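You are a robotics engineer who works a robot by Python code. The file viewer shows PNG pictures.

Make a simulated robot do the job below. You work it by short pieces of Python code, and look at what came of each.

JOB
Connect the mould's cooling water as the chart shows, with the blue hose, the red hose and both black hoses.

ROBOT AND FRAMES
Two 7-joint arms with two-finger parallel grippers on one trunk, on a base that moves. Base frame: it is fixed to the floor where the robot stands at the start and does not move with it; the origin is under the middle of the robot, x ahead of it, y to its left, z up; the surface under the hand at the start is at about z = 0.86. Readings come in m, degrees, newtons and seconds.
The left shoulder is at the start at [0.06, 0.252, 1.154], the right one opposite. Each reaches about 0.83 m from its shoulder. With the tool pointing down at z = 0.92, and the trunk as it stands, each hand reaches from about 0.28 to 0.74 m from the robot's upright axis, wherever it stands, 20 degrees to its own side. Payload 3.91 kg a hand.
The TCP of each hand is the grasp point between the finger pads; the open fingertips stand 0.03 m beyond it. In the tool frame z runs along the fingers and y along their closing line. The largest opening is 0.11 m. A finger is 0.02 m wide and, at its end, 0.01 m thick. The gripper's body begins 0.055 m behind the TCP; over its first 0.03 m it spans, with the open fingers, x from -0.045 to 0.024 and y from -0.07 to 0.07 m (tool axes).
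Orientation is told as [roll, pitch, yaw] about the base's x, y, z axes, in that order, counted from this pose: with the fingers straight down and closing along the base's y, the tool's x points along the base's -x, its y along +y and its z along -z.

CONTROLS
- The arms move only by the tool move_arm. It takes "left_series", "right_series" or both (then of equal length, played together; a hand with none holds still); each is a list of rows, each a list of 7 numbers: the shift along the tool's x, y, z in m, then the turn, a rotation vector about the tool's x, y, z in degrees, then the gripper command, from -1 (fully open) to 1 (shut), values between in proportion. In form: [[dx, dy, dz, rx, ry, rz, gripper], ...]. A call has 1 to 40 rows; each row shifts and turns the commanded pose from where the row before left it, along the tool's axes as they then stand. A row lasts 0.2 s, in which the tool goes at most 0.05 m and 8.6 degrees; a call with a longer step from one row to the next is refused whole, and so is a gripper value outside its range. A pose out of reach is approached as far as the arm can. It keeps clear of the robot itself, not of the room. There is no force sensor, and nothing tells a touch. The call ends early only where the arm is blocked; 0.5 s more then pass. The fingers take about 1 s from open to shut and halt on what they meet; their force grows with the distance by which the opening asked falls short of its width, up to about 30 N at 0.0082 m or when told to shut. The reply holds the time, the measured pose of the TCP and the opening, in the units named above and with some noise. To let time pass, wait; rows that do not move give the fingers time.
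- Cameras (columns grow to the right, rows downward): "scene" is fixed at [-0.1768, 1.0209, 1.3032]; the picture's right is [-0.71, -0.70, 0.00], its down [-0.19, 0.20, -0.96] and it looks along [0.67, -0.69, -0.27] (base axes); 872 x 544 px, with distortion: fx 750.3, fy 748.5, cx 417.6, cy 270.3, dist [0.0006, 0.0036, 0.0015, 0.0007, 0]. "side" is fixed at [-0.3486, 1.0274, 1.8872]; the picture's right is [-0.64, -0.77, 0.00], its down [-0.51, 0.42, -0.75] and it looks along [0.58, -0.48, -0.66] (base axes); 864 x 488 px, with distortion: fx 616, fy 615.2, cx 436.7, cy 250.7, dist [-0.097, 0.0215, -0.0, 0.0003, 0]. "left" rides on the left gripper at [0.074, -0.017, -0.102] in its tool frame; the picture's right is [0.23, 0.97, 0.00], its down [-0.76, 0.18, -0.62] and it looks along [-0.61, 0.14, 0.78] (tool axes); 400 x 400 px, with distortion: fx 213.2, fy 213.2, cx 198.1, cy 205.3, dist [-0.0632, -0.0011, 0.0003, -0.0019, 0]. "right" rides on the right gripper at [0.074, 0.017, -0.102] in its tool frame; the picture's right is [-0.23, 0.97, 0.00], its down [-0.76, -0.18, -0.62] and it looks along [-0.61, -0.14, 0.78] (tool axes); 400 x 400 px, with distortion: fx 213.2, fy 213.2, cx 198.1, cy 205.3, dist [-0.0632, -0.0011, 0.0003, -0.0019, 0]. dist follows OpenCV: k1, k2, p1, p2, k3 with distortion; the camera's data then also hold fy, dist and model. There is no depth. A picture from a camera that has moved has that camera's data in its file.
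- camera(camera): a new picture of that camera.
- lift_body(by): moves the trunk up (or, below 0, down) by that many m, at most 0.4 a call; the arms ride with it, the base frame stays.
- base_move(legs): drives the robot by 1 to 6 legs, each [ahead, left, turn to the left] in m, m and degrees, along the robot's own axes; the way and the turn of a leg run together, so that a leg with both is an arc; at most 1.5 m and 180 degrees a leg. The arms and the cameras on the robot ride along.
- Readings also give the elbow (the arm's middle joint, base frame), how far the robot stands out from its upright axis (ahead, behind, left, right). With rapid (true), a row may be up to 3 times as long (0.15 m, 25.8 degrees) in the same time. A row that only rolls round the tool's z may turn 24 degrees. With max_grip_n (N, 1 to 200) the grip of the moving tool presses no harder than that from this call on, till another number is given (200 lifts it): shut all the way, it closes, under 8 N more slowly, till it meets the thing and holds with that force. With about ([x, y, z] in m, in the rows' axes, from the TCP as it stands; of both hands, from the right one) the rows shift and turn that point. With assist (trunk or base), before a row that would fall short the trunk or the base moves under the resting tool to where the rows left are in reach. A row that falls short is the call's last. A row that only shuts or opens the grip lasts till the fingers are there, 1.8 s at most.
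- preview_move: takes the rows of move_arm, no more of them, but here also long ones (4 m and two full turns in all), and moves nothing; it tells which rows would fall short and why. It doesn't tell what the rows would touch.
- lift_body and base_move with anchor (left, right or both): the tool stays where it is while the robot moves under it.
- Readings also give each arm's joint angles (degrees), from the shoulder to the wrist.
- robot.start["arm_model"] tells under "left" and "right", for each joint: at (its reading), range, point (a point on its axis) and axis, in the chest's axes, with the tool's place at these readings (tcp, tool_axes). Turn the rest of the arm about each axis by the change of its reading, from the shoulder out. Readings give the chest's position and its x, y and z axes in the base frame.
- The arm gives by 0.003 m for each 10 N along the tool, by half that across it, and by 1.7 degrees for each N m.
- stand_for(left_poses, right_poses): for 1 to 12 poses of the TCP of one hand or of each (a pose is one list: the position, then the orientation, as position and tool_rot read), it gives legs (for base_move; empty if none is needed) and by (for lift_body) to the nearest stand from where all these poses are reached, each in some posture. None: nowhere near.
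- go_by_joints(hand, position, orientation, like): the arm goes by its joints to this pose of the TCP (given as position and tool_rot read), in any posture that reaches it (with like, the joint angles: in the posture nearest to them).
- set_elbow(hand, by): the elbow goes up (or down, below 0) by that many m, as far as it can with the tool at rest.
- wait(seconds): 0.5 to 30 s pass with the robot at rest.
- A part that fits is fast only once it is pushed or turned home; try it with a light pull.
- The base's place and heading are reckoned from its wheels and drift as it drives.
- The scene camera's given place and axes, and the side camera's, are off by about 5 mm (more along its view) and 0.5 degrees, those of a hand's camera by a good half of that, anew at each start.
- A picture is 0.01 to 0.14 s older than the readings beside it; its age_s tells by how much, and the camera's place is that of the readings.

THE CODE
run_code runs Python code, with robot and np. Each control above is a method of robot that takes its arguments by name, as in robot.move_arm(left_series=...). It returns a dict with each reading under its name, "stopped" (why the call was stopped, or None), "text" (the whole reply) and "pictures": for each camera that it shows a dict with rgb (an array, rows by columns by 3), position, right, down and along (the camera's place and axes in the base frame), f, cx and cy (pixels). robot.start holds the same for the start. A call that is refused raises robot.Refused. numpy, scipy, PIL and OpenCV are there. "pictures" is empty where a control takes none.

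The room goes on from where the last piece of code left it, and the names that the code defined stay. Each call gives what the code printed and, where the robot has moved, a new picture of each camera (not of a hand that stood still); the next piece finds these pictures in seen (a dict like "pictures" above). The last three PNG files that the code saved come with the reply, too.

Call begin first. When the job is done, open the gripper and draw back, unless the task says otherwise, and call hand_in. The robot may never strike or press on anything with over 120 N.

Request:
begin()

```text
The code runs in /workdir/runs/start0.
time: 0.0
left_position: [0.3794, 0.4543, 1.2741]
left_tool_rot: [0.0, 0.0, 0.0]
left_opening: 0.1097
left_joint angles: [24.3, 128.2, 21.3, 91.5, 130.3, -104.7, 14.7]
left_elbow: [0.089, 0.5053, 1.3663]
right_position: [0.2942, 0.0521, 1.2436]
right_tool_rot: [0.1, 0.0, 0.0]
right_opening: 0.1103
right_joint angles: [139.4, -0.8, -62.1, 95.5, 119.0, -112.3, 108.2]
right_elbow: [0.3581, -0.2212, 1.3019]
trunk travel left (down, up): [-0.416, 0.099]
robot x, y, heading: [-0.0001, -0.0018, -0.2]
stands out: [0.429, 0.284, 0.582, 0.317]
chest position: [0.0424, -0.0002, 1.1618]
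chest axes: [[0.9052, 0.0, -0.425], [0.0, 1.0, 0.0], [0.425, 0.0, 0.9052]]
at 0 s; pictures: scene, right, left, side
```

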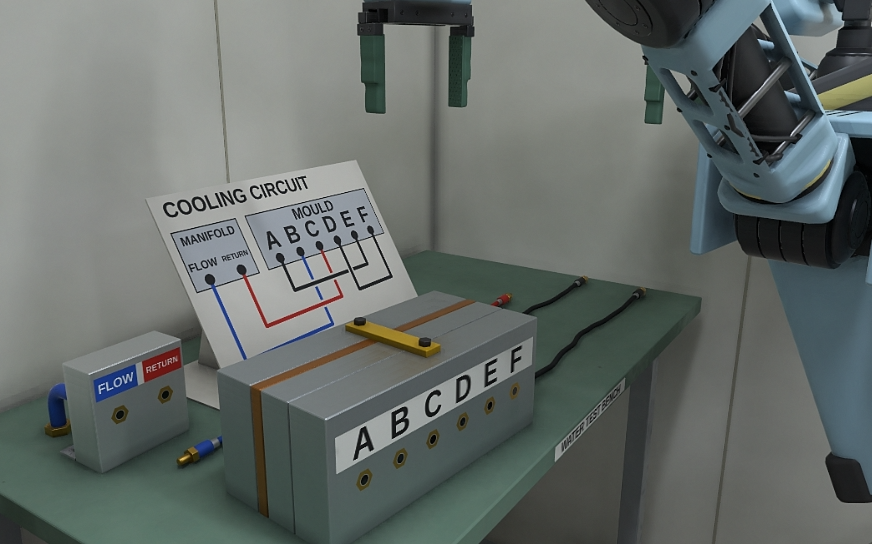

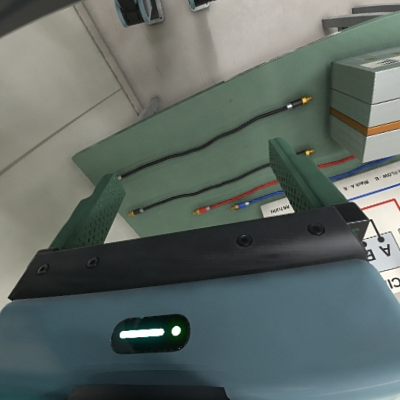

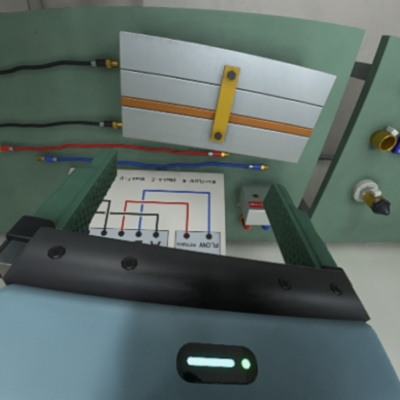

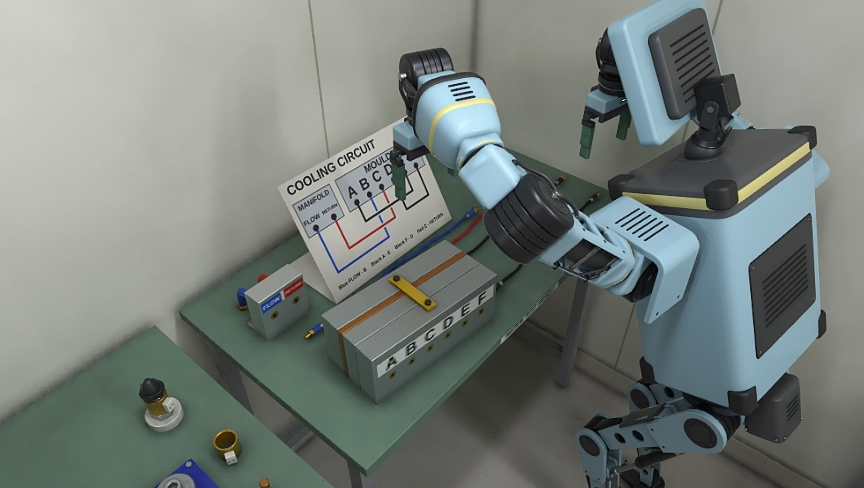

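```python
import numpy as np, cv2, json
from PIL import Image
S=robot.start
print({k:(v if k not in('pictures','text') else None) for k,v in S.items()})
for k,p in S['pictures'].items():
    print(k,{a:b for a,b in p.items() if a!='rgb'})
def save(img,name,crop=None,s=1):
    if crop: img=img[crop[1]:crop[3],crop[0]:crop[2]]
    img=cv2.resize(img,None,fx=s,fy=s,interpolation=cv2.INTER_CUBIC)
    Image.fromarray(img).save(name)
save(S['pictures']['scene']['rgb'],'a.png',(0,140,720,544),2)
save(S['pictures']['side']['rgb'],'b.png',(220,100,620,420),3)
save(S['pictures']['left']['rgb'],'c.png',None,3)
```

```text
{'stopped': None, 'text': None, 'time': 0.0, 'left_position': [0.3794, 0.4543, 1.2741], 'left_tool_rot': [0.0, 0.0, 0.0], 'left_opening': 0.1097, 'left_joint angles': [24.3, 128.2, 21.3, 91.5, 130.3, -104.7, 14.7], 'left_elbow': [0.089, 0.5053, 1.3663], 'right_position': [0.2942, 0.0521, 1.2436], 'right_tool_rot': [0.1, 0.0, 0.0], 'right_opening': 0.1103, 'right_joint angles': [139.4, -0.8, -62.1, 95.5, 119.0, -112.3, 108.2], 'right_elbow': [0.3581, -0.2212, 1.3019], 'trunk travel left (down, up)': [-0.416, 0.099], 'robot x, y, heading': [-0.0001, -0.0018, -0.2], 'stands out': [0.429, 0.284, 0.582, 0.317], 'chest position': [0.0424, -0.0002, 1.1618], 'chest axes': [[0.9052, 0.0, -0.425], [0.0, 1.0, 0.0], [0.425, 0.0, 0.9052]], 'pictures': None, 'arm_model': {'left': {'at': [24.27, 128.23, 21.32, 91.52, 130.33, -104.71, 14.72], 'range': [[-66.0, 170.0], [-23.0, 147.0], [-147.0, 147.0], [2.0, 144.0], [-164.0, 164.0], [-115.0, 115.0], [-172.0, 172.0]], 'point': [[0.02, 0.182, 0.0], [0.02, 0.252, 0.0], [-0.0054, 0.3304, 0.0563], [-0.0427, 0.5067, 0.2071], [0.0228, 0.5059, 0.2862], [0.1771, 0.4545, 0.4174], [0.2005, 0.4545, 0.3676]], 'axis': [[0.0, -1.0, 0.0], [0.9116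, 0.0, 0.411], [0.2543, -0.7855, -0.5642], [0.6322, 0.5765, -0.5176], [-0.7383, 0.2459, -0.628], [-0.2301, -0.9671, -0.1081], [-0.4257, 0.0002, 0.9049]], 'slides': [False, False, False, False, False, False, False], 'tcp': [0.258, 0.4545, 0.2455], 'tool_axes': [[-0.9049, 0.0002, -0.4257], [0.0003, 1.0, -0.0001], [0.4257, -0.0002, -0.9049]]}, 'right': {'at': [139.44, -0.84, -62.13, 95.46, 119.01, -112.31, 108.25], 'range': [[-66.0, 170.0], [-23.0, 147.0], [-147.0, 147.0], [2.0, 144.0], [-164.0, 164.0], [-115.0, 115.0], [-172.0, 172.0]], 'point': [[0.02, -0.182, 0.0], [0.02, -0.252, 0.0], [0.0849, -0.2505, 0.0758], [0.2255, -0.2206, 0.2616], [0.2022, -0.1313, 0.3068], [0.1137, 0.0522, 0.3529], [0.1371, 0.0522, 0.3031]], 'axis': [[0.0, -1.0, 0.0], [0.7597, 0.0, -0.6503], [0.6502, 0.0146, 0.7596], [-0.6671, -0.4674, 0.58], [-0.4238, 0.8785, 0.2206], [0.8593, 0.313, 0.4044], [0.4257, 0.0005, -0.9049]], 'slides': [False, False, False, False, False, False, False], 'tcp': [0.1946, 0.0523, 0.181], 'tool_axes': [[-0.9049, 0.0002, -0.4257], [-0.0001, 1.0, 0.0005], [0.4257, 0.0005, -0.9049]]}}}
scene {'position': array([-0.1768,  1.0209,  1.3032]), 'right': array([-0.713 , -0.7012,  0.    ]), 'down': array([-0.1922,  0.1954, -0.9617]), 'along': array([ 0.6744, -0.6856, -0.2741]), 'f': 750.3, 'cx': 417.6, 'cy': 270.3, 'fy': 748.5, 'dist': array([0.0006, 0.0036, 0.0015, 0.0007, 0.    ]), 'model': 'radial', 'age_s': 0.038}
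right {'position': array([0.2212, 0.0695, 1.3461]), 'right': array([0.2286, 0.9735, 0.0014]), 'down': array([ 0.7598, -0.1793,  0.625 ]), 'along': array([ 0.6087, -0.1418, -0.7807]), 'f': 213.2, 'cx': 198.1, 'cy': 205.3, 'fy': 213.2, 'dist': array([-0.0632, -0.0011,  0.0003, -0.0019,  0.    ]), 'model': 'radial', 'age_s': 0.034}
left {'position': array([0.3073, 0.4377, 1.3775]), 'right': array([-0.2267,  0.974 , -0.0021]), 'down': array([0.7604, 0.1783, 0.6245]), 'along': array([ 0.6086,  0.1399, -0.781 ]), 'f': 213.2, 'cx': 198.1, 'cy': 205.3, 'fy': 213.2, 'dist': array([-0.0632, -0.0011,  0.0003, -0.0019,  0.    ]), 'model': 'radial', 'age_s': 0.027}
side {'position': array([-0.3486,  1.0274,  1.8872]), 'right': array([-0.6353, -0.7723,  0.    ]), 'down': array([-0.5081,  0.4179, -0.7531]), 'along': array([ 0.5816, -0.4785, -0.6579]), 'f': 616.0, 'cx': 436.7, 'cy': 250.7, 'fy': 615.2, 'dist': array([-0.097 ,  0.0215, -0.    ,  0.0003,  0.    ]), 'model': 'radial', 'age_s': 0.03}
at 0 s; pictures: a.png, b.png, c.png
```

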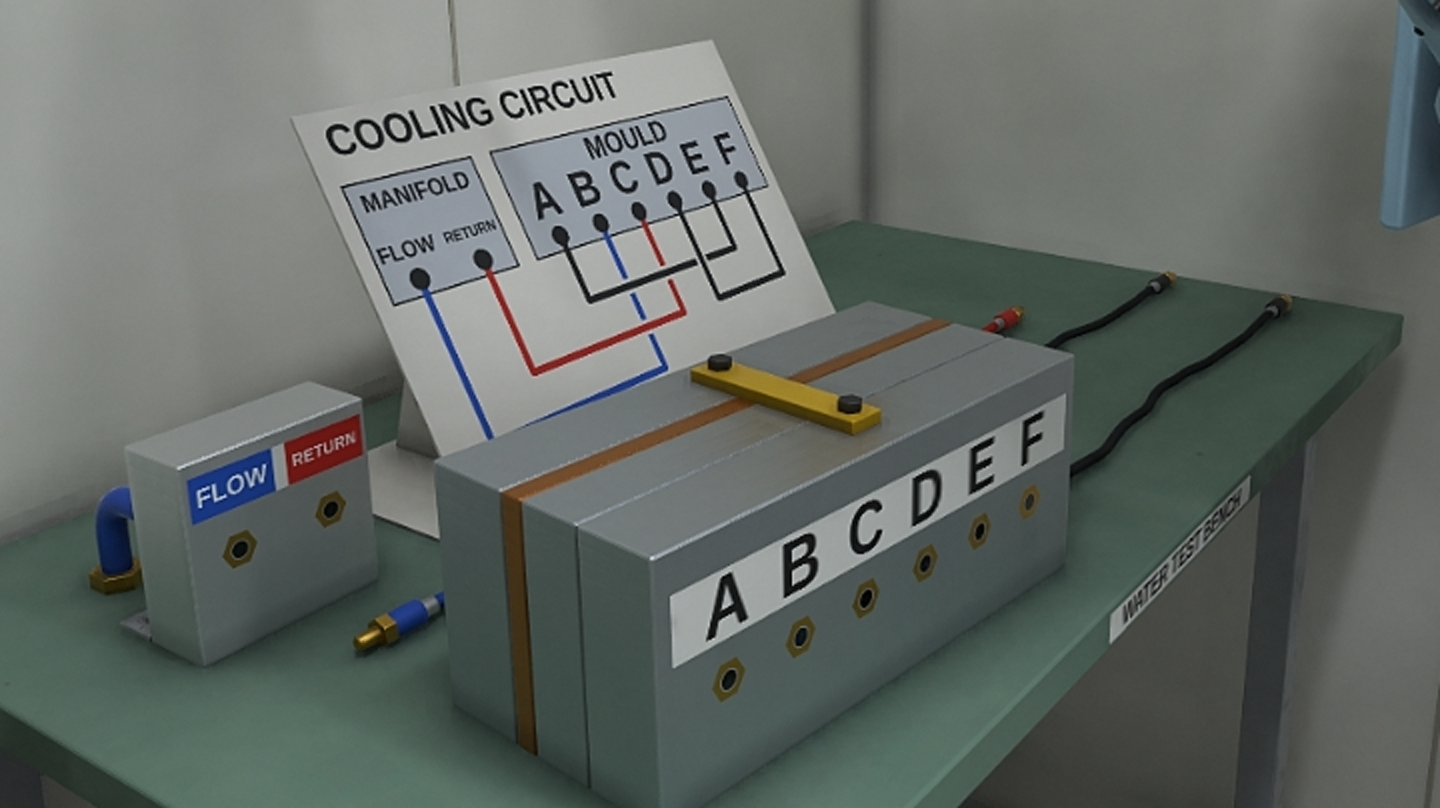

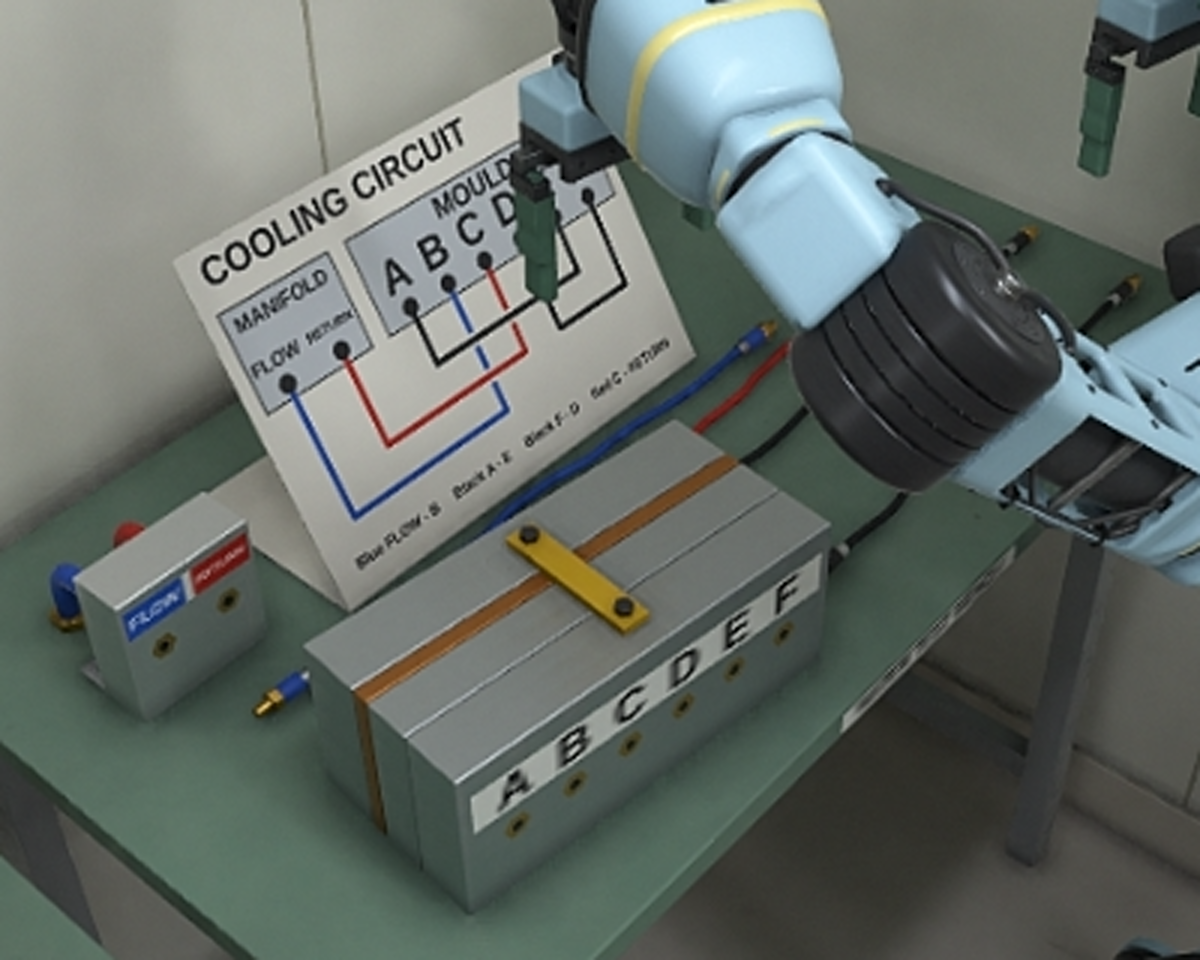

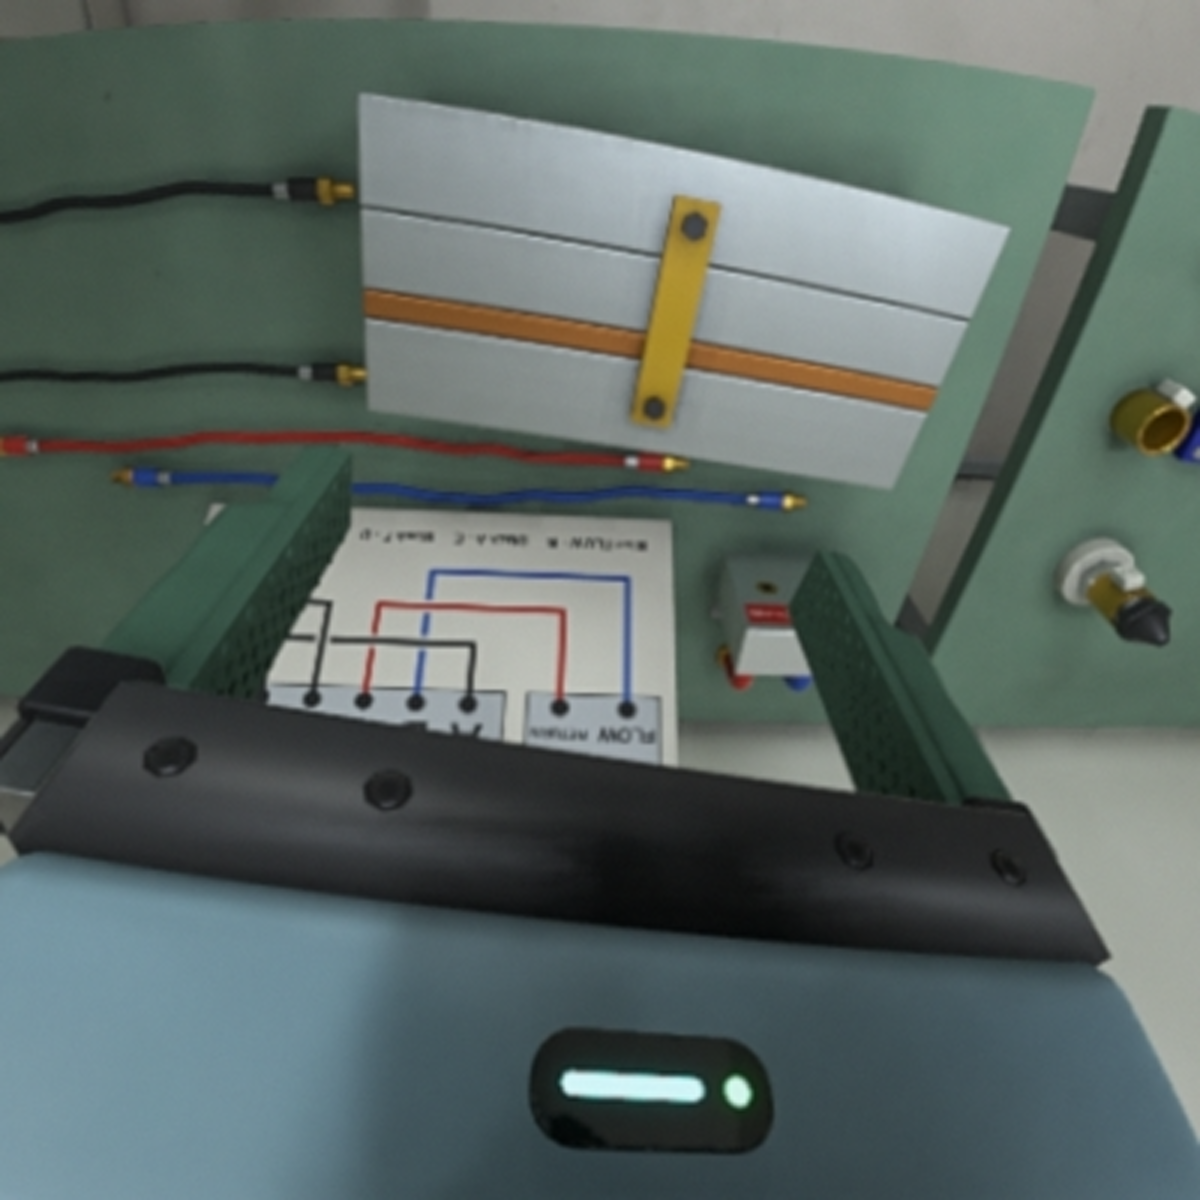

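```python
from scipy.spatial.transform import Rotation as Rot
from scipy.optimize import least_squares
np.set_printoptions(precision=4,suppress=True,linewidth=160)
def K(p): return np.array([[p['f'],0,p['cx']],[0,p.get('fy',p['f']),p['cy']],[0,0,1.]])
def Rc(p):
    M=np.array([p['right'],p['down'],p['along']],float); u,s,vt=np.linalg.svd(M); return u@vt
def ray(p,uv):
    n=cv2.undistortPointsIter(np.array([[uv]],float),K(p),np.array(p['dist'],float),None,None,(3,50,1e-10))[0,0]
    d=Rc(p).T@np.array([n[0],n[1],1]); return np.array(p['position'],float),d/np.linalg.norm(d)
def proj(p,X):
    X=np.atleast_2d(np.array(X,float)); c=(X-np.array(p['position']))@Rc(p).T
    uv,_=cv2.projectPoints(c,np.zeros(3),np.zeros(3),K(p),np.array(p['dist'],float)); return uv[:,0].squeeze()
def onz(p,uv,z):
    o,d=ray(p,uv); return o+d*(z-o[2])/d[2]
def tri(obs):
    A=np.zeros((3,3));b=np.zeros(3);rs=[ray(p,uv) for p,uv in obs]
    for o,d in rs:
        M=np.eye(3)-np.outer(d,d);A+=M;b+=M@o
    X=np.linalg.solve(A,b)
    return X,[round(float(np.linalg.norm(np.cross(X-o,d))),4) for o,d in rs]
P0=S['pictures']
sc=lambda u,v:(u/2-.25,v/2+140-.25)
sd=lambda u,v:(u/3+220-.33,v/3+100-.33)
lf=lambda u,v:(u/3-.33,v/3-.33)
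pts={'A':((729,679),(517,825)),'B':((800,636),(574,784)),'C':((866,598),(630,744)),'D':((926,563),(683,705)),'E':((980,530),(735,668)),'F':((1030,501),(783,633)),'FLOW':((239,549),(164,645)),'RET':((331,509),(228,600))}
for k,(a,b) in pts.items(): print(k,*tri([(P0['scene'],sc(*a)),(P0['side'],sd(*b))]))
for k,(a,b,c) in {'mFL':((652,560),(457,782),(1009,229)),'mFR':((1074,353),(829,524),(360,94)),'mBL':((436,461),(304,648),(892,488)),'mBR':((868,301),(676,420),(369,409)),'bluetip':((356,645),(254,713),(806,502)),'bolt1':((720,360),(529,533),(654,408)),'bolt2':((850,402),(624,607),(694,225))}.items():
    print(k,*tri([(P0['scene'],sc(*a)),(P0['side'],sd(*b)),(P0['left'],lf(*c))]))
for k,(a,b) in {'manTL':((179,470),(116,611)),'manTR':((361,397),(246,520)),'manBL':((203,666),(146,718)),'manBackL':((125,446),(74,581)),'manBackR':((310,381),(206,491)),'chartTL':((291,117),(173,260)),'k1far':((1289,299),(1138,281)),'k2far':((1174,275),(1036,233))}.items():
    print(k,*tri([(P0['scene'],sc(*a)),(P0['side'],sd(*b))]))
for k,uv in {'tFL':(1095,90),'tF':(400,20),'k1':(355,190),'k2':(365,375),'red':(690,464),'redR':(0,445),'blueR':(112,477),'chartBL':(671,520),'chartBR':(208,505)}.items(): print(k,onz(P0['left'],lf(*uv),0.865))
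save(P0['right']['rgb'],'c.png',None,3)
```

```text
A [0.2635 0.6366 0.9457] [0.0024, 0.0024]
B [0.2677 0.5885 0.9452] [0.003, 0.003]
C [0.2723 0.5387 0.9434] [0.0033, 0.0033]
D [0.277  0.4889 0.9422] [0.0033, 0.0033]
E [0.2807 0.4398 0.942 ] [0.004, 0.004]
F [0.2841 0.3917 0.942 ] [0.0039, 0.0039]
FLOW [0.5421 0.7335 0.9454] [0.0007, 0.0007]
RET [0.552  0.6767 0.9457] [0.0006, 0.0006]
mFL [0.2893 0.661  0.9964] [0.0064, 0.0094, 0.0056]
mFR [0.3112 0.3255 0.9998] [0.0077, 0.0107, 0.0067]
mBL [0.4449 0.6729 0.9983] [0.0069, 0.0109, 0.0059]
mBR [0.466  0.3374 1.0027] [0.0057, 0.0118, 0.0075]
bluetip [0.5267 0.6842 0.8676] [0.0067, 0.0107, 0.0053]
bolt1 [0.4258 0.5018 1.0131] [0.0062, 0.0103, 0.0058]
bolt2 [0.3306 0.4951 1.011 ] [0.0071, 0.0103, 0.0057]
manTL [0.5394 0.76   0.9991] [0.0013, 0.0013]
manTR [0.5597 0.6487 1.0017] [0.0, 0.0]
manBL [0.5401 0.76   0.889 ] [0.001, 0.001]
manBackL [0.5792 0.7705 1.0033] [0.0014, 0.0014]
manBackR [0.6054 0.6555 1.0011] [0.0002, 0.0002]
chartTL [0.6881 0.612  1.1385] [0.0003, 0.0003]
k1far [ 0.4337 -0.19    0.8978] [0.0055, 0.0055]
k2far [ 0.5407 -0.1688  0.9029] [0.0053, 0.0053]
tFL [0.196  0.7514 0.865 ]
tF [0.2775 0.3076 0.865 ]
k1 [0.3784 0.2842 0.865 ]
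k2 [0.5077 0.2947 0.865 ]
red [0.523 0.571 0.865]
redR [ 0.636  -0.0322  0.865 ]
blueR [0.6483 0.0674 0.865 ]
chartBL [0.58   0.5714 0.865 ]
chartBR [0.6594 0.1528 0.865 ]
at 0 s; pictures: c.png
```

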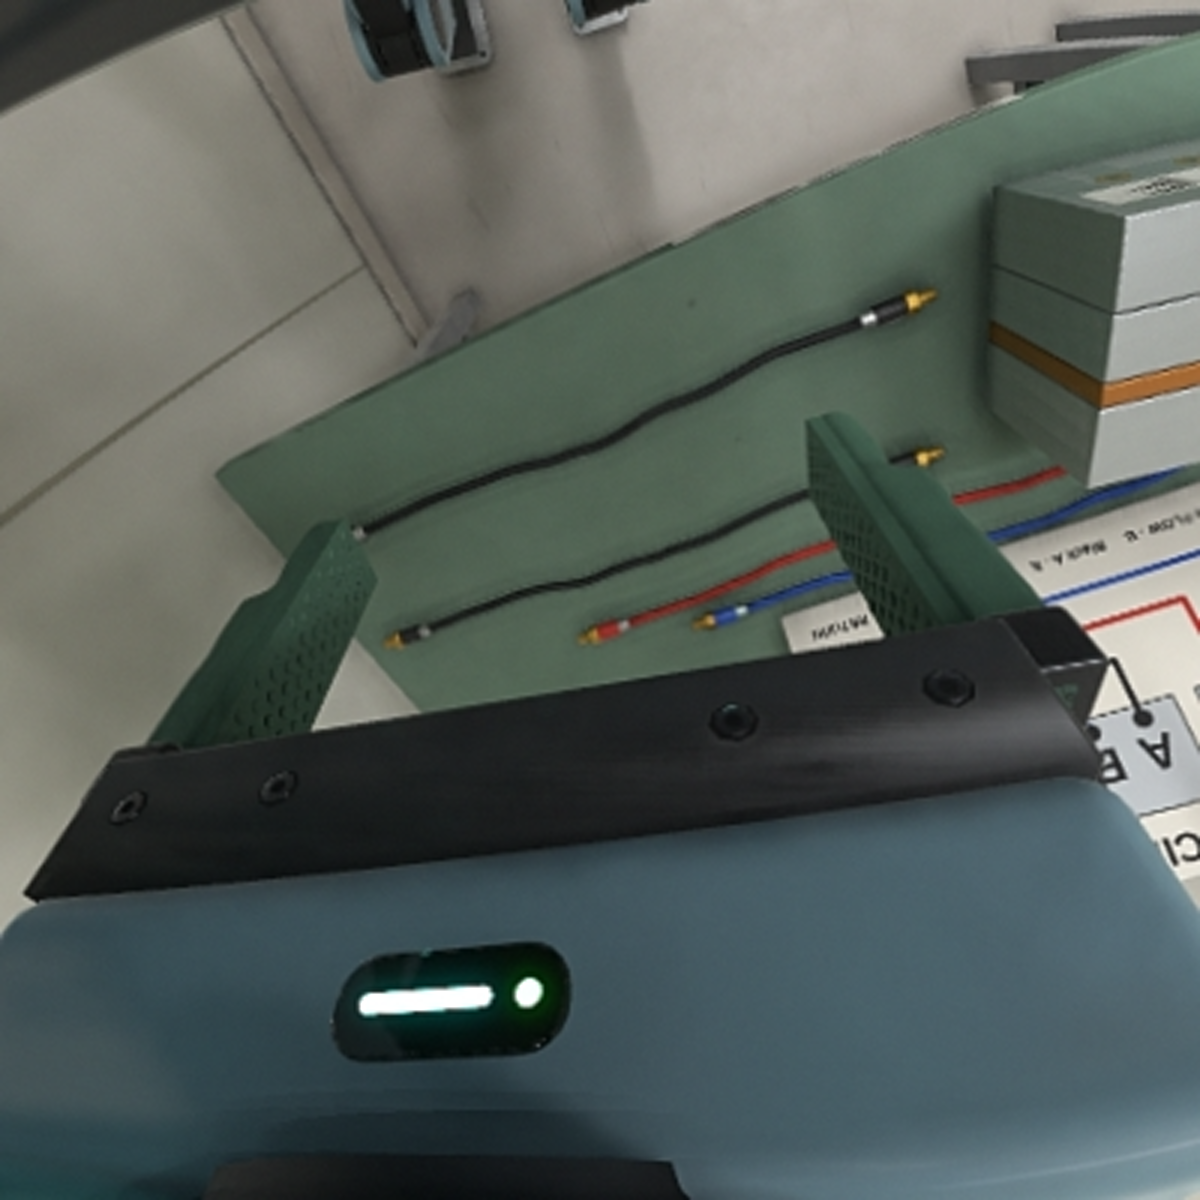

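```python
import time
R0=np.diag([-1.,1,-1])
def RPY(r): return Rot.from_euler('xyz',r,degrees=True).as_matrix()@R0
def toRPY(R): return Rot.from_matrix(R@R0.T).as_euler('xyz',degrees=True)
for i in range(4):
    r=robot.camera(camera='left')
    if i==0: print(r.keys()); print(r['text'])
    p=r['pictures']['left']
    print(r.get('time'),r.get('left_position'),r.get('left_tool_rot'),p['position'],p['along'],p['right'])
for i in range(3):
    r=robot.wait(seconds=0.5)
    print(r.get('time'),r.get('left_position'),r.get('left_tool_rot'),r.get('right_position'),r.get('right_tool_rot'),r['robot x, y, heading'])
print(r['text'])
```

```text
dict_keys(['stopped', 'text', 'taken', 'pictures'])
taken
None None None [0.3073 0.4377 1.3775] [ 0.6086  0.1399 -0.781 ] [-0.2267  0.974  -0.0021]
None None None [0.3073 0.4377 1.3775] [ 0.6086  0.1399 -0.781 ] [-0.2267  0.974  -0.0021]
None None None [0.3073 0.4377 1.3775] [ 0.6086  0.1399 -0.781 ] [-0.2267  0.974  -0.0021]
None None None [0.3073 0.4377 1.3775] [ 0.6086  0.1399 -0.781 ] [-0.2267  0.974  -0.0021]
0.5 [0.3794, 0.4542, 1.2741] [0.0, 0.0, 0.0] [0.2942, 0.0521, 1.2435] [0.1, 0.0, 0.0] [-0.0001, -0.0018, -0.2]
1.0 [0.3794, 0.4543, 1.2741] [0.0, 0.0, 0.0] [0.2942, 0.0521, 1.2436] [0.1, 0.0, 0.0] [-0.0001, -0.0018, -0.2]
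1.5 [0.3794, 0.4543, 1.2741] [0.0, 0.0, 0.0] [0.2942, 0.0521, 1.2436] [0.1, 0.0, 0.0] [-0.0001, -0.0018, -0.2]
time: 1.5
left_position: [0.3794, 0.4543, 1.2741]
left_tool_rot: [0.0, 0.0, 0.0]
left_opening: 0.1097
left_joint angles: [24.3, 128.2, 21.3, 91.5, 130.3, -104.7, 14.7]
left_elbow: [0.089, 0.5053, 1.3663]
right_position: [0.2942, 0.0521, 1.2436]
right_tool_rot: [0.1, 0.0, 0.0]
right_opening: 0.1103
right_joint angles: [139.4, -0.8, -62.1, 95.5, 119.0, -112.3, 108.3]
right_elbow: [0.3581, -0.2212, 1.3019]
trunk travel left (down, up): [-0.416, 0.099]
robot x, y, heading: [-0.0001, -0.0018, -0.2]
stands out: [0.429, 0.284, 0.582, 0.317]
chest position: [0.0424, -0.0002, 1.1618]
chest axes: [[0.9052, 0.0, -0.425], [0.0, 1.0, 0.0], [0.425, 0.0, 0.9052]]
at 2 s; pictures: scene, side
```

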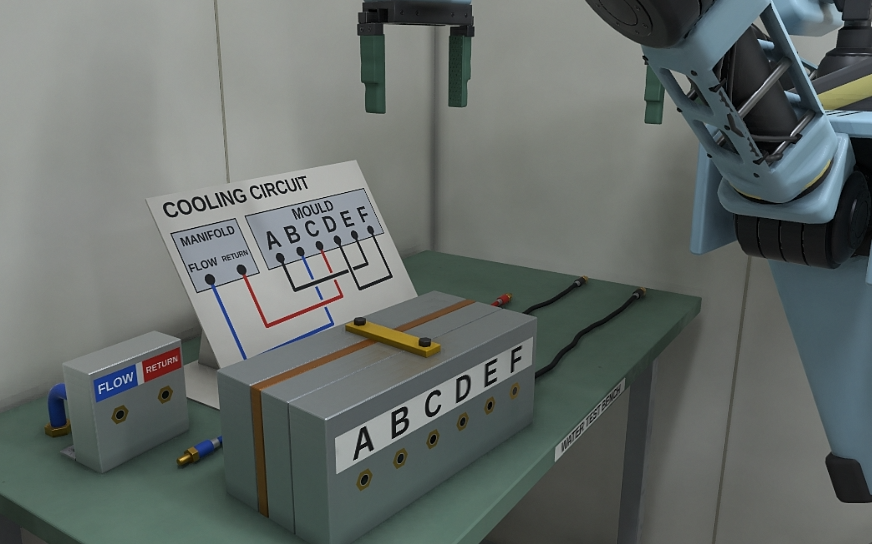

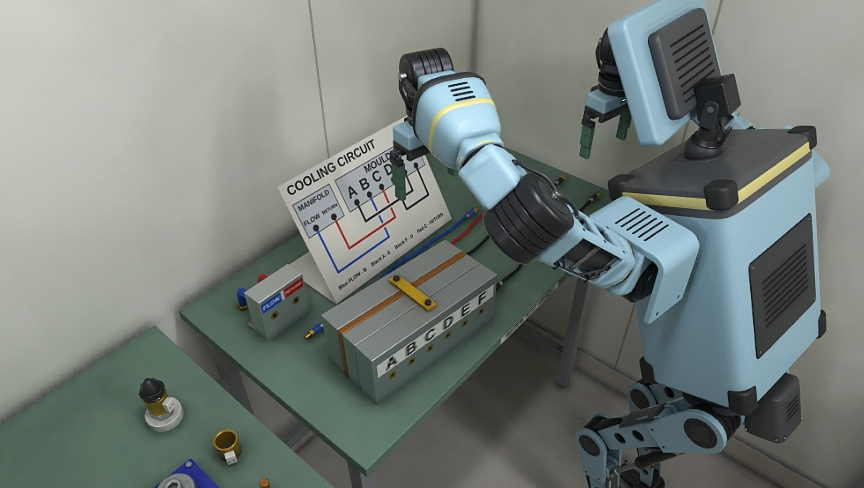

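```python
ST=dict(r)
GR={'left':-1.0,'right':-1.0}
def upd(r):
    global ST
    if 'left_position' in r: ST={k:v for k,v in r.items() if k!='pictures'}
    if r.get('stopped'): print('STOPPED:',r['stopped'])
    return r
def pose(h): return np.array(ST[h+'_position'],float),RPY(ST[h+'_tool_rot'])
def rows_to(p0,Ra,p1,Rb,g,step=0.03,astep=7,n=None):
    rv=Rot.from_matrix(Ra.T@Rb).as_rotvec()
    if n is None: n=max(1,int(np.ceil(max(np.linalg.norm(p1-p0)/step,np.degrees(np.linalg.norm(rv))/astep))))
    rows=[]
    for i in range(n):
        Ri=Ra@Rot.from_rotvec(rv*i/n).as_matrix()
        rows.append([*map(float,Ri.T@(p1-p0)/n),*map(float,np.degrees(rv)/n),float(g)])
    return rows
def path_rows(h,wps,step=0.03,astep=7):
    p,R=pose(h);rows=[]
    for q,o in wps:
        q=np.array(q,float);Rn=RPY(o) if np.ndim(o)==1 else o
        rows+=rows_to(p,R,q,Rn,GR[h],step,astep);p,R=q,Rn
    return rows
def show(h=None):
    for k in ([h] if h else ['left','right']):
        print(k,ST[k+'_position'],ST[k+'_tool_rot'],'open',ST[k+'_opening'],'q',ST[k+'_joint angles'],'elb',ST[k+'_elbow'])
def go(h,*wps,step=0.03,astep=7,quiet=False,**kw):
    rows=path_rows(h,wps,step,astep)
    for i in range(0,len(rows),40):
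        r=upd(robot.move_arm(**{h+'_series':rows[i:i+40]},**kw))
        if r.get('stopped'): break
    e=np.array(wps[-1][0])-pose(h)[0]
    if not quiet: show(h)
    if np.linalg.norm(e)>0.003: print('  MISS',e, r['text'][:300] if np.linalg.norm(e)>0.01 else '')
    return r
def prev(h,*wps):
    rows=path_rows(h,wps,0.1,20)
    r=robot.preview_move(**{h+'_series':rows});print(r['text']);return r
LOG=[]
def snap(c,n=1):
    ps=[robot.camera(camera=c)['pictures'][c] for i in range(n)]
    p=dict(ps[-1])
    if n>1: p['rgb']=np.mean([q['rgb'].astype(float) for q in ps],0).round().astype(np.uint8)
    p['cam']=c;p['ST']=dict(ST)
    if c in GR: p['tp'],p['tR']=pose(c)
    p['id']=len(LOG);LOG.append(p);return p
prev('left',([0.2,0.5,1.2],[0,0,0]),([0.2,0.5,1.05],[0,0,0]))
prev('left',([0.2,0.5,1.2],[0,0,0]),([0.2,0.5,0.97],[0,-20,0]))
prev('left',([0.38,0.25,1.2],[0,0,90]),([0.38,0.25,0.89],[0,0,90]))
prev('right',([0.44,-0.17,1.2],[0,0,-90]),([0.44,-0.17,0.89],[0,0,-90]))
```

```text
every row is in reach
every row is in reach
every row is in reach
every row is in reach
at 2 s; pictures: scene, side
```

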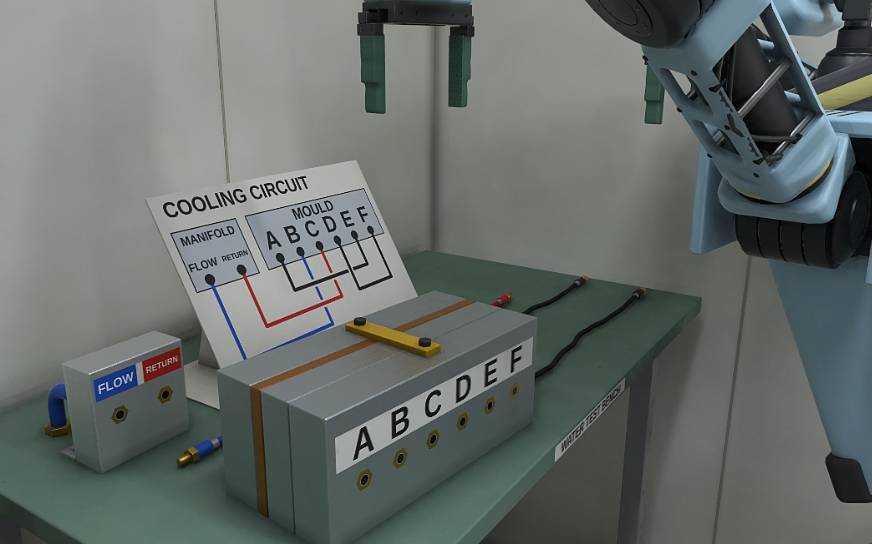

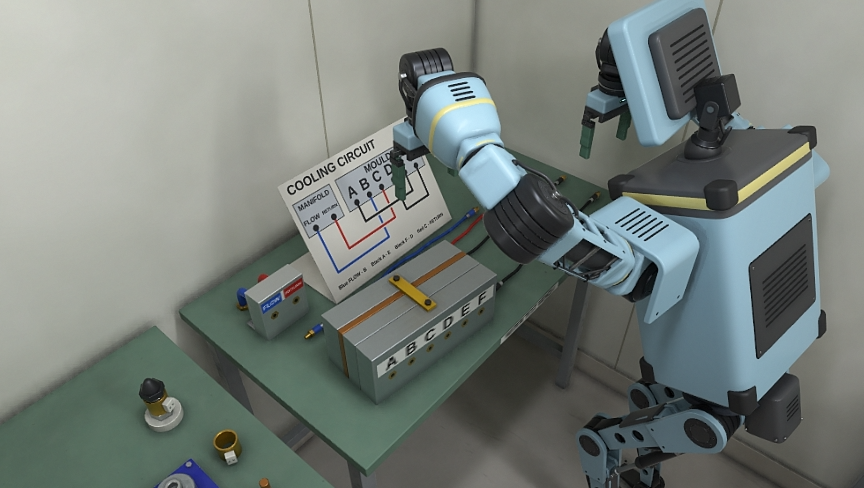

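```python
SC0=snap('scene',4);SD0=snap('side',4);L0=snap('left',2);RR0=snap('right',2)
go('left',([0.2,0.5,1.22],[0,0,0]),([0.2,0.5,1.06],[0,0,0]))
CAL=[snap('left',2)]
save(CAL[-1]['rgb'],'a.png',None,3)
```

```text
left [0.1981, 0.5005, 1.0602] [0.0, 0.0, 0.0] open 0.1097 q [87.7, 130.9, -56.0, 135.2, 111.1, -86.1, 8.9] elb [-0.1092, 0.5195, 1.2624]
at 5 s; pictures: scene, left, side, a.png
```

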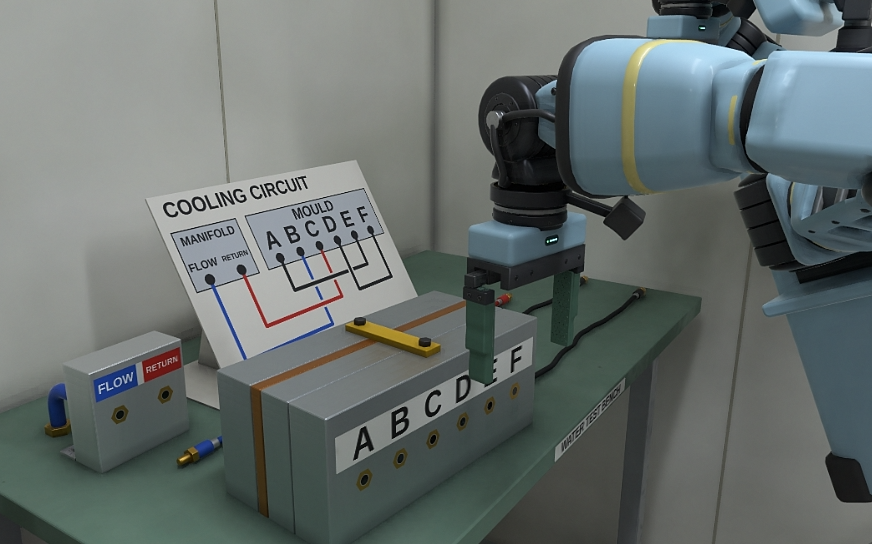

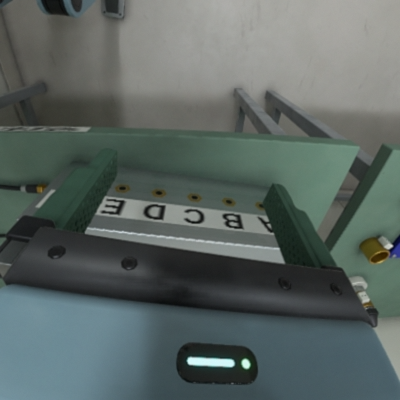

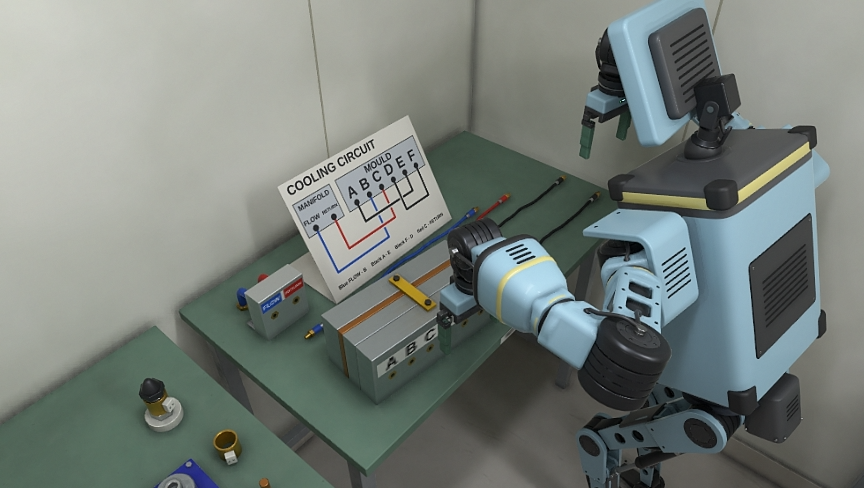

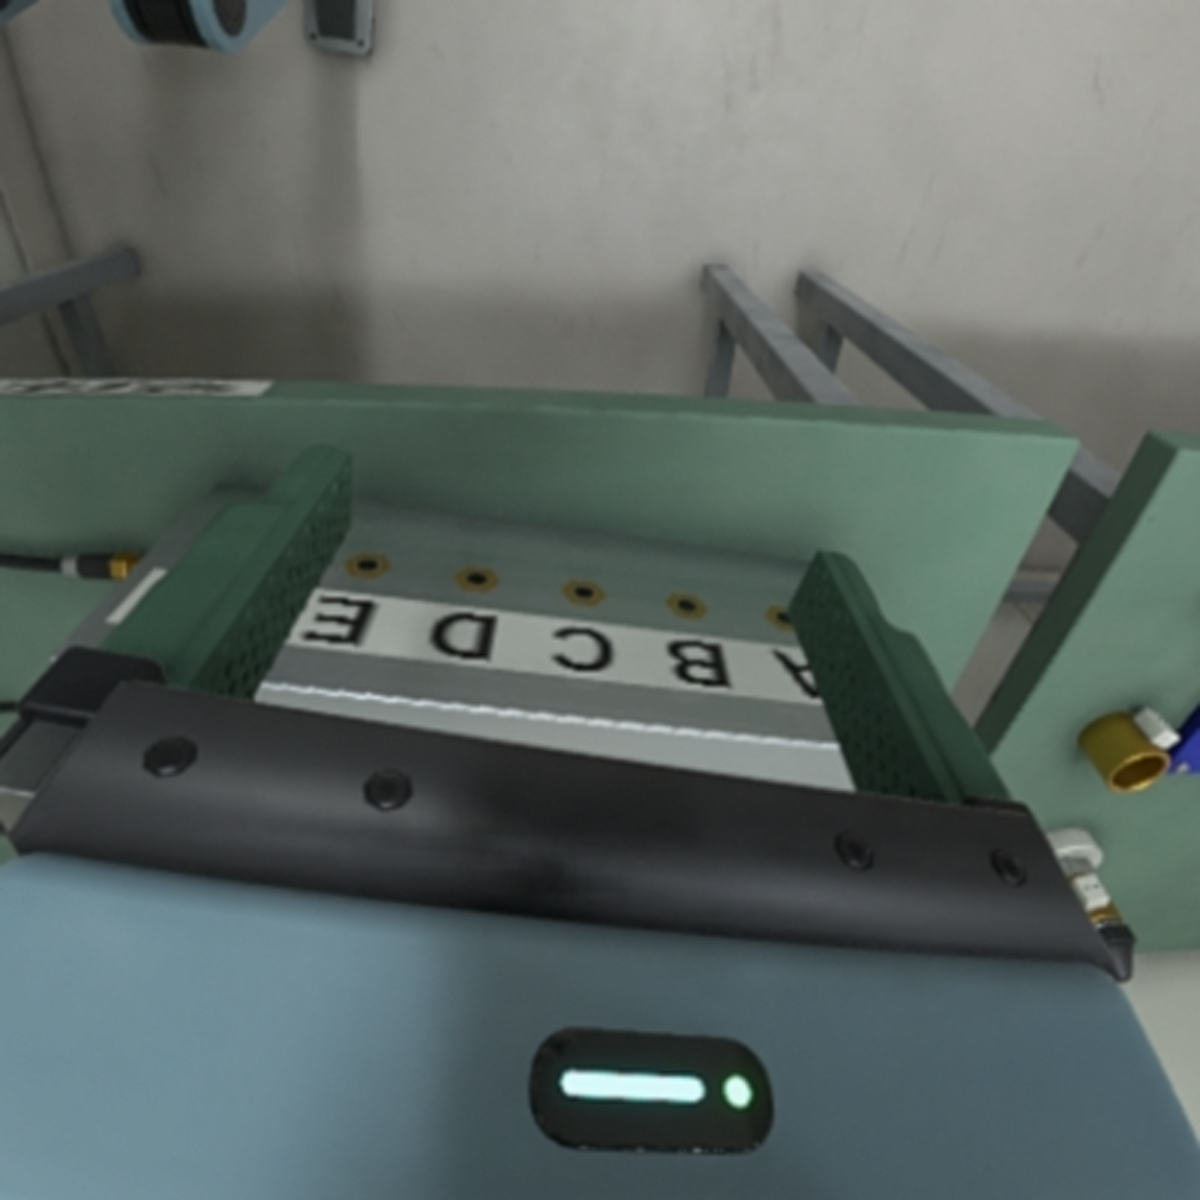

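```python
views=[([0.22,0.5,0.98],[0,0,0]),([0.23,0.58,0.98],[0,-20,0]),([0.23,0.58,1.0],[0,-20,30]),([0.22,0.45,0.99],[0,-20,30]),([0.22,0.45,1.0],[0,0,-30]),([0.22,0.58,1.0],[0,-10,-30]),([0.21,0.6,1.02],[20,-10,0]),([0.22,0.52,1.02],[-20,-10,0]),([0.25,0.52,1.1],[0,15,0])]
prev('left',*views)
```

```text
left hand would fall short: row 6, 7, 8, 9, 10 (row 6: joint 4 at its end (1 is at the shoulder); short by 0.066 m and 0.0 degrees; another posture of the arm reaches the last pose; with assist the robot looks for a place from which the rows are in reach)
at 5 s; pictures: scene, side
```

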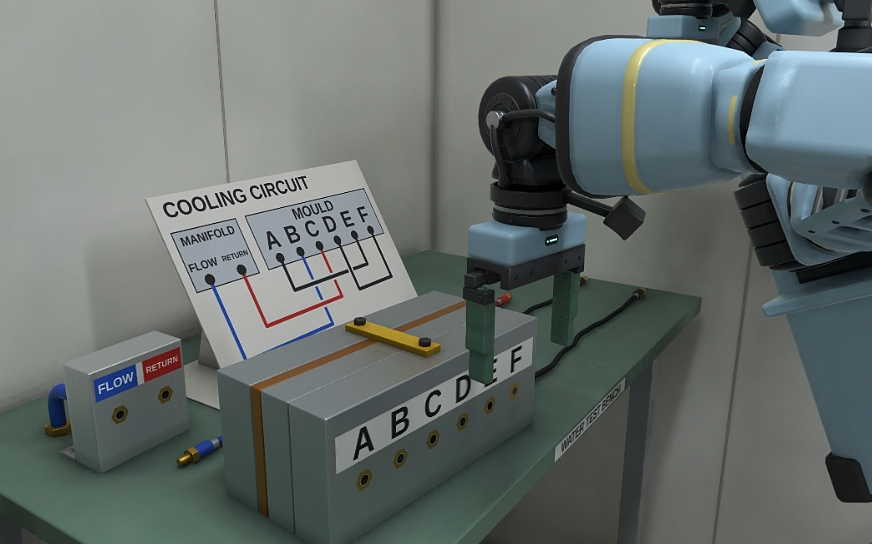

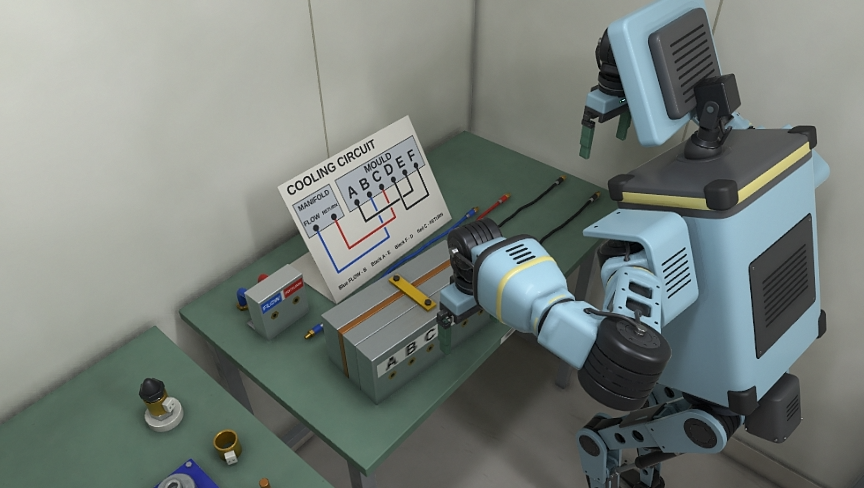

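```python
def ok(h,*wps):
    rows=path_rows(h,wps,0.1,20)
    r=robot.preview_move(**{h+'_series':rows});return r['text'].startswith('every row is in reach')
views=[([0.22,0.5,0.98],[0,0,0]),([0.23,0.58,0.98],[0,-20,0]),([0.22,0.60,1.0],[0,-20,30]),([0.22,0.55,1.0],[0,0,30]),([0.22,0.45,1.0],[0,0,-30]),([0.22,0.62,1.0],[0,-10,-30]),([0.21,0.62,1.02],[20,-10,0]),([0.22,0.52,1.02],[-20,-10,0]),([0.23,0.52,1.1],[0,15,0]),([0.22,0.42,1.0],[0,0,5]),([0.18,0.62,0.98],[0,0,5])]
for v in views:
    if ok('left',v):
        go('left',v,quiet=True);upd(robot.wait(seconds=0.5));CAL.append(snap('left',2));print(v,ST['left_position'],ST['left_tool_rot'],ST['robot x, y, heading'],ST['chest position'])
    else: print('skip',v)
def mosaic(ps,name,cols=4,s=1):
    ims=[p['rgb'] if isinstance(p,dict) else p for p in ps]
    while len(ims)%cols: ims.append(np.zeros_like(ims[0]))
    save(np.vstack([np.hstack(ims[i:i+cols]) for i in range(0,len(ims),cols)]),name,None,s)
mosaic(CAL,'a.png')
```

```text
([0.22, 0.5, 0.98], [0, 0, 0]) [0.2219, 0.4984, 0.9799] [0.0, 0.0, 0.0] [-0.0001, -0.0018, -0.2] [0.0422, -0.0002, 1.1621]
([0.23, 0.58, 0.98], [0, -20, 0]) [0.2283, 0.5808, 0.9806] [0.1, -20.0, -0.2] [-0.0001, -0.0018, -0.2] [0.0424, -0.0003, 1.1619]
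([0.22, 0.6, 1.0], [0, -20, 30]) [0.2207, 0.5996, 0.9995] [-0.1, -20.1, 30.0] [-0.0001, -0.0018, -0.2] [0.0424, -0.0002, 1.162]
([0.22, 0.55, 1.0], [0, 0, 30]) [0.222, 0.5514, 1.0009] [-0.3, 0.1, 30.2] [-0.0001, -0.0018, -0.2] [0.0423, -0.0002, 1.162]
([0.22, 0.45, 1.0], [0, 0, -30]) [0.2196, 0.4493, 0.9991] [0.3, 0.3, -30.0] [-0.0001, -0.0018, -0.2] [0.0423, -0.0002, 1.1622]
  MISS [0.0022 0.0002 0.0028] 
([0.22, 0.62, 1.0], [0, -10, -30]) [0.218, 0.6198, 0.9973] [0.0, -10.1, -30.3] [-0.0001, -0.0018, -0.2] [0.0425, -0.0002, 1.1619]
([0.21, 0.62, 1.02], [20, -10, 0]) [0.2109, 0.6197, 1.0221] [20.1, -9.9, 0.0] [-0.0001, -0.0018, -0.2] [0.0424, -0.0002, 1.162]
([0.22, 0.52, 1.02], [-20, -10, 0]) [0.2201, 0.5202, 1.0201] [-20.1, -10.0, 0.0] [-0.0001, -0.0018, -0.2] [0.0427, -0.0012, 1.162]
([0.23, 0.52, 1.1], [0, 15, 0]) [0.2326, 0.5195, 1.1003] [-0.1, 15.1, 0.2] [-0.0001, -0.0018, -0.2] [0.0428, -0.0012, 1.162]
skip ([0.22, 0.42, 1.0], [0, 0, 5])
([0.18, 0.62, 0.98], [0, 0, 5]) [0.1803, 0.6217, 0.9809] [0.0, 0.0, 4.8] [-0.0001, -0.0018, -0.2] [0.0429, -0.0012, 1.1617]
at 24 s; pictures: scene, left, side, a.png
```

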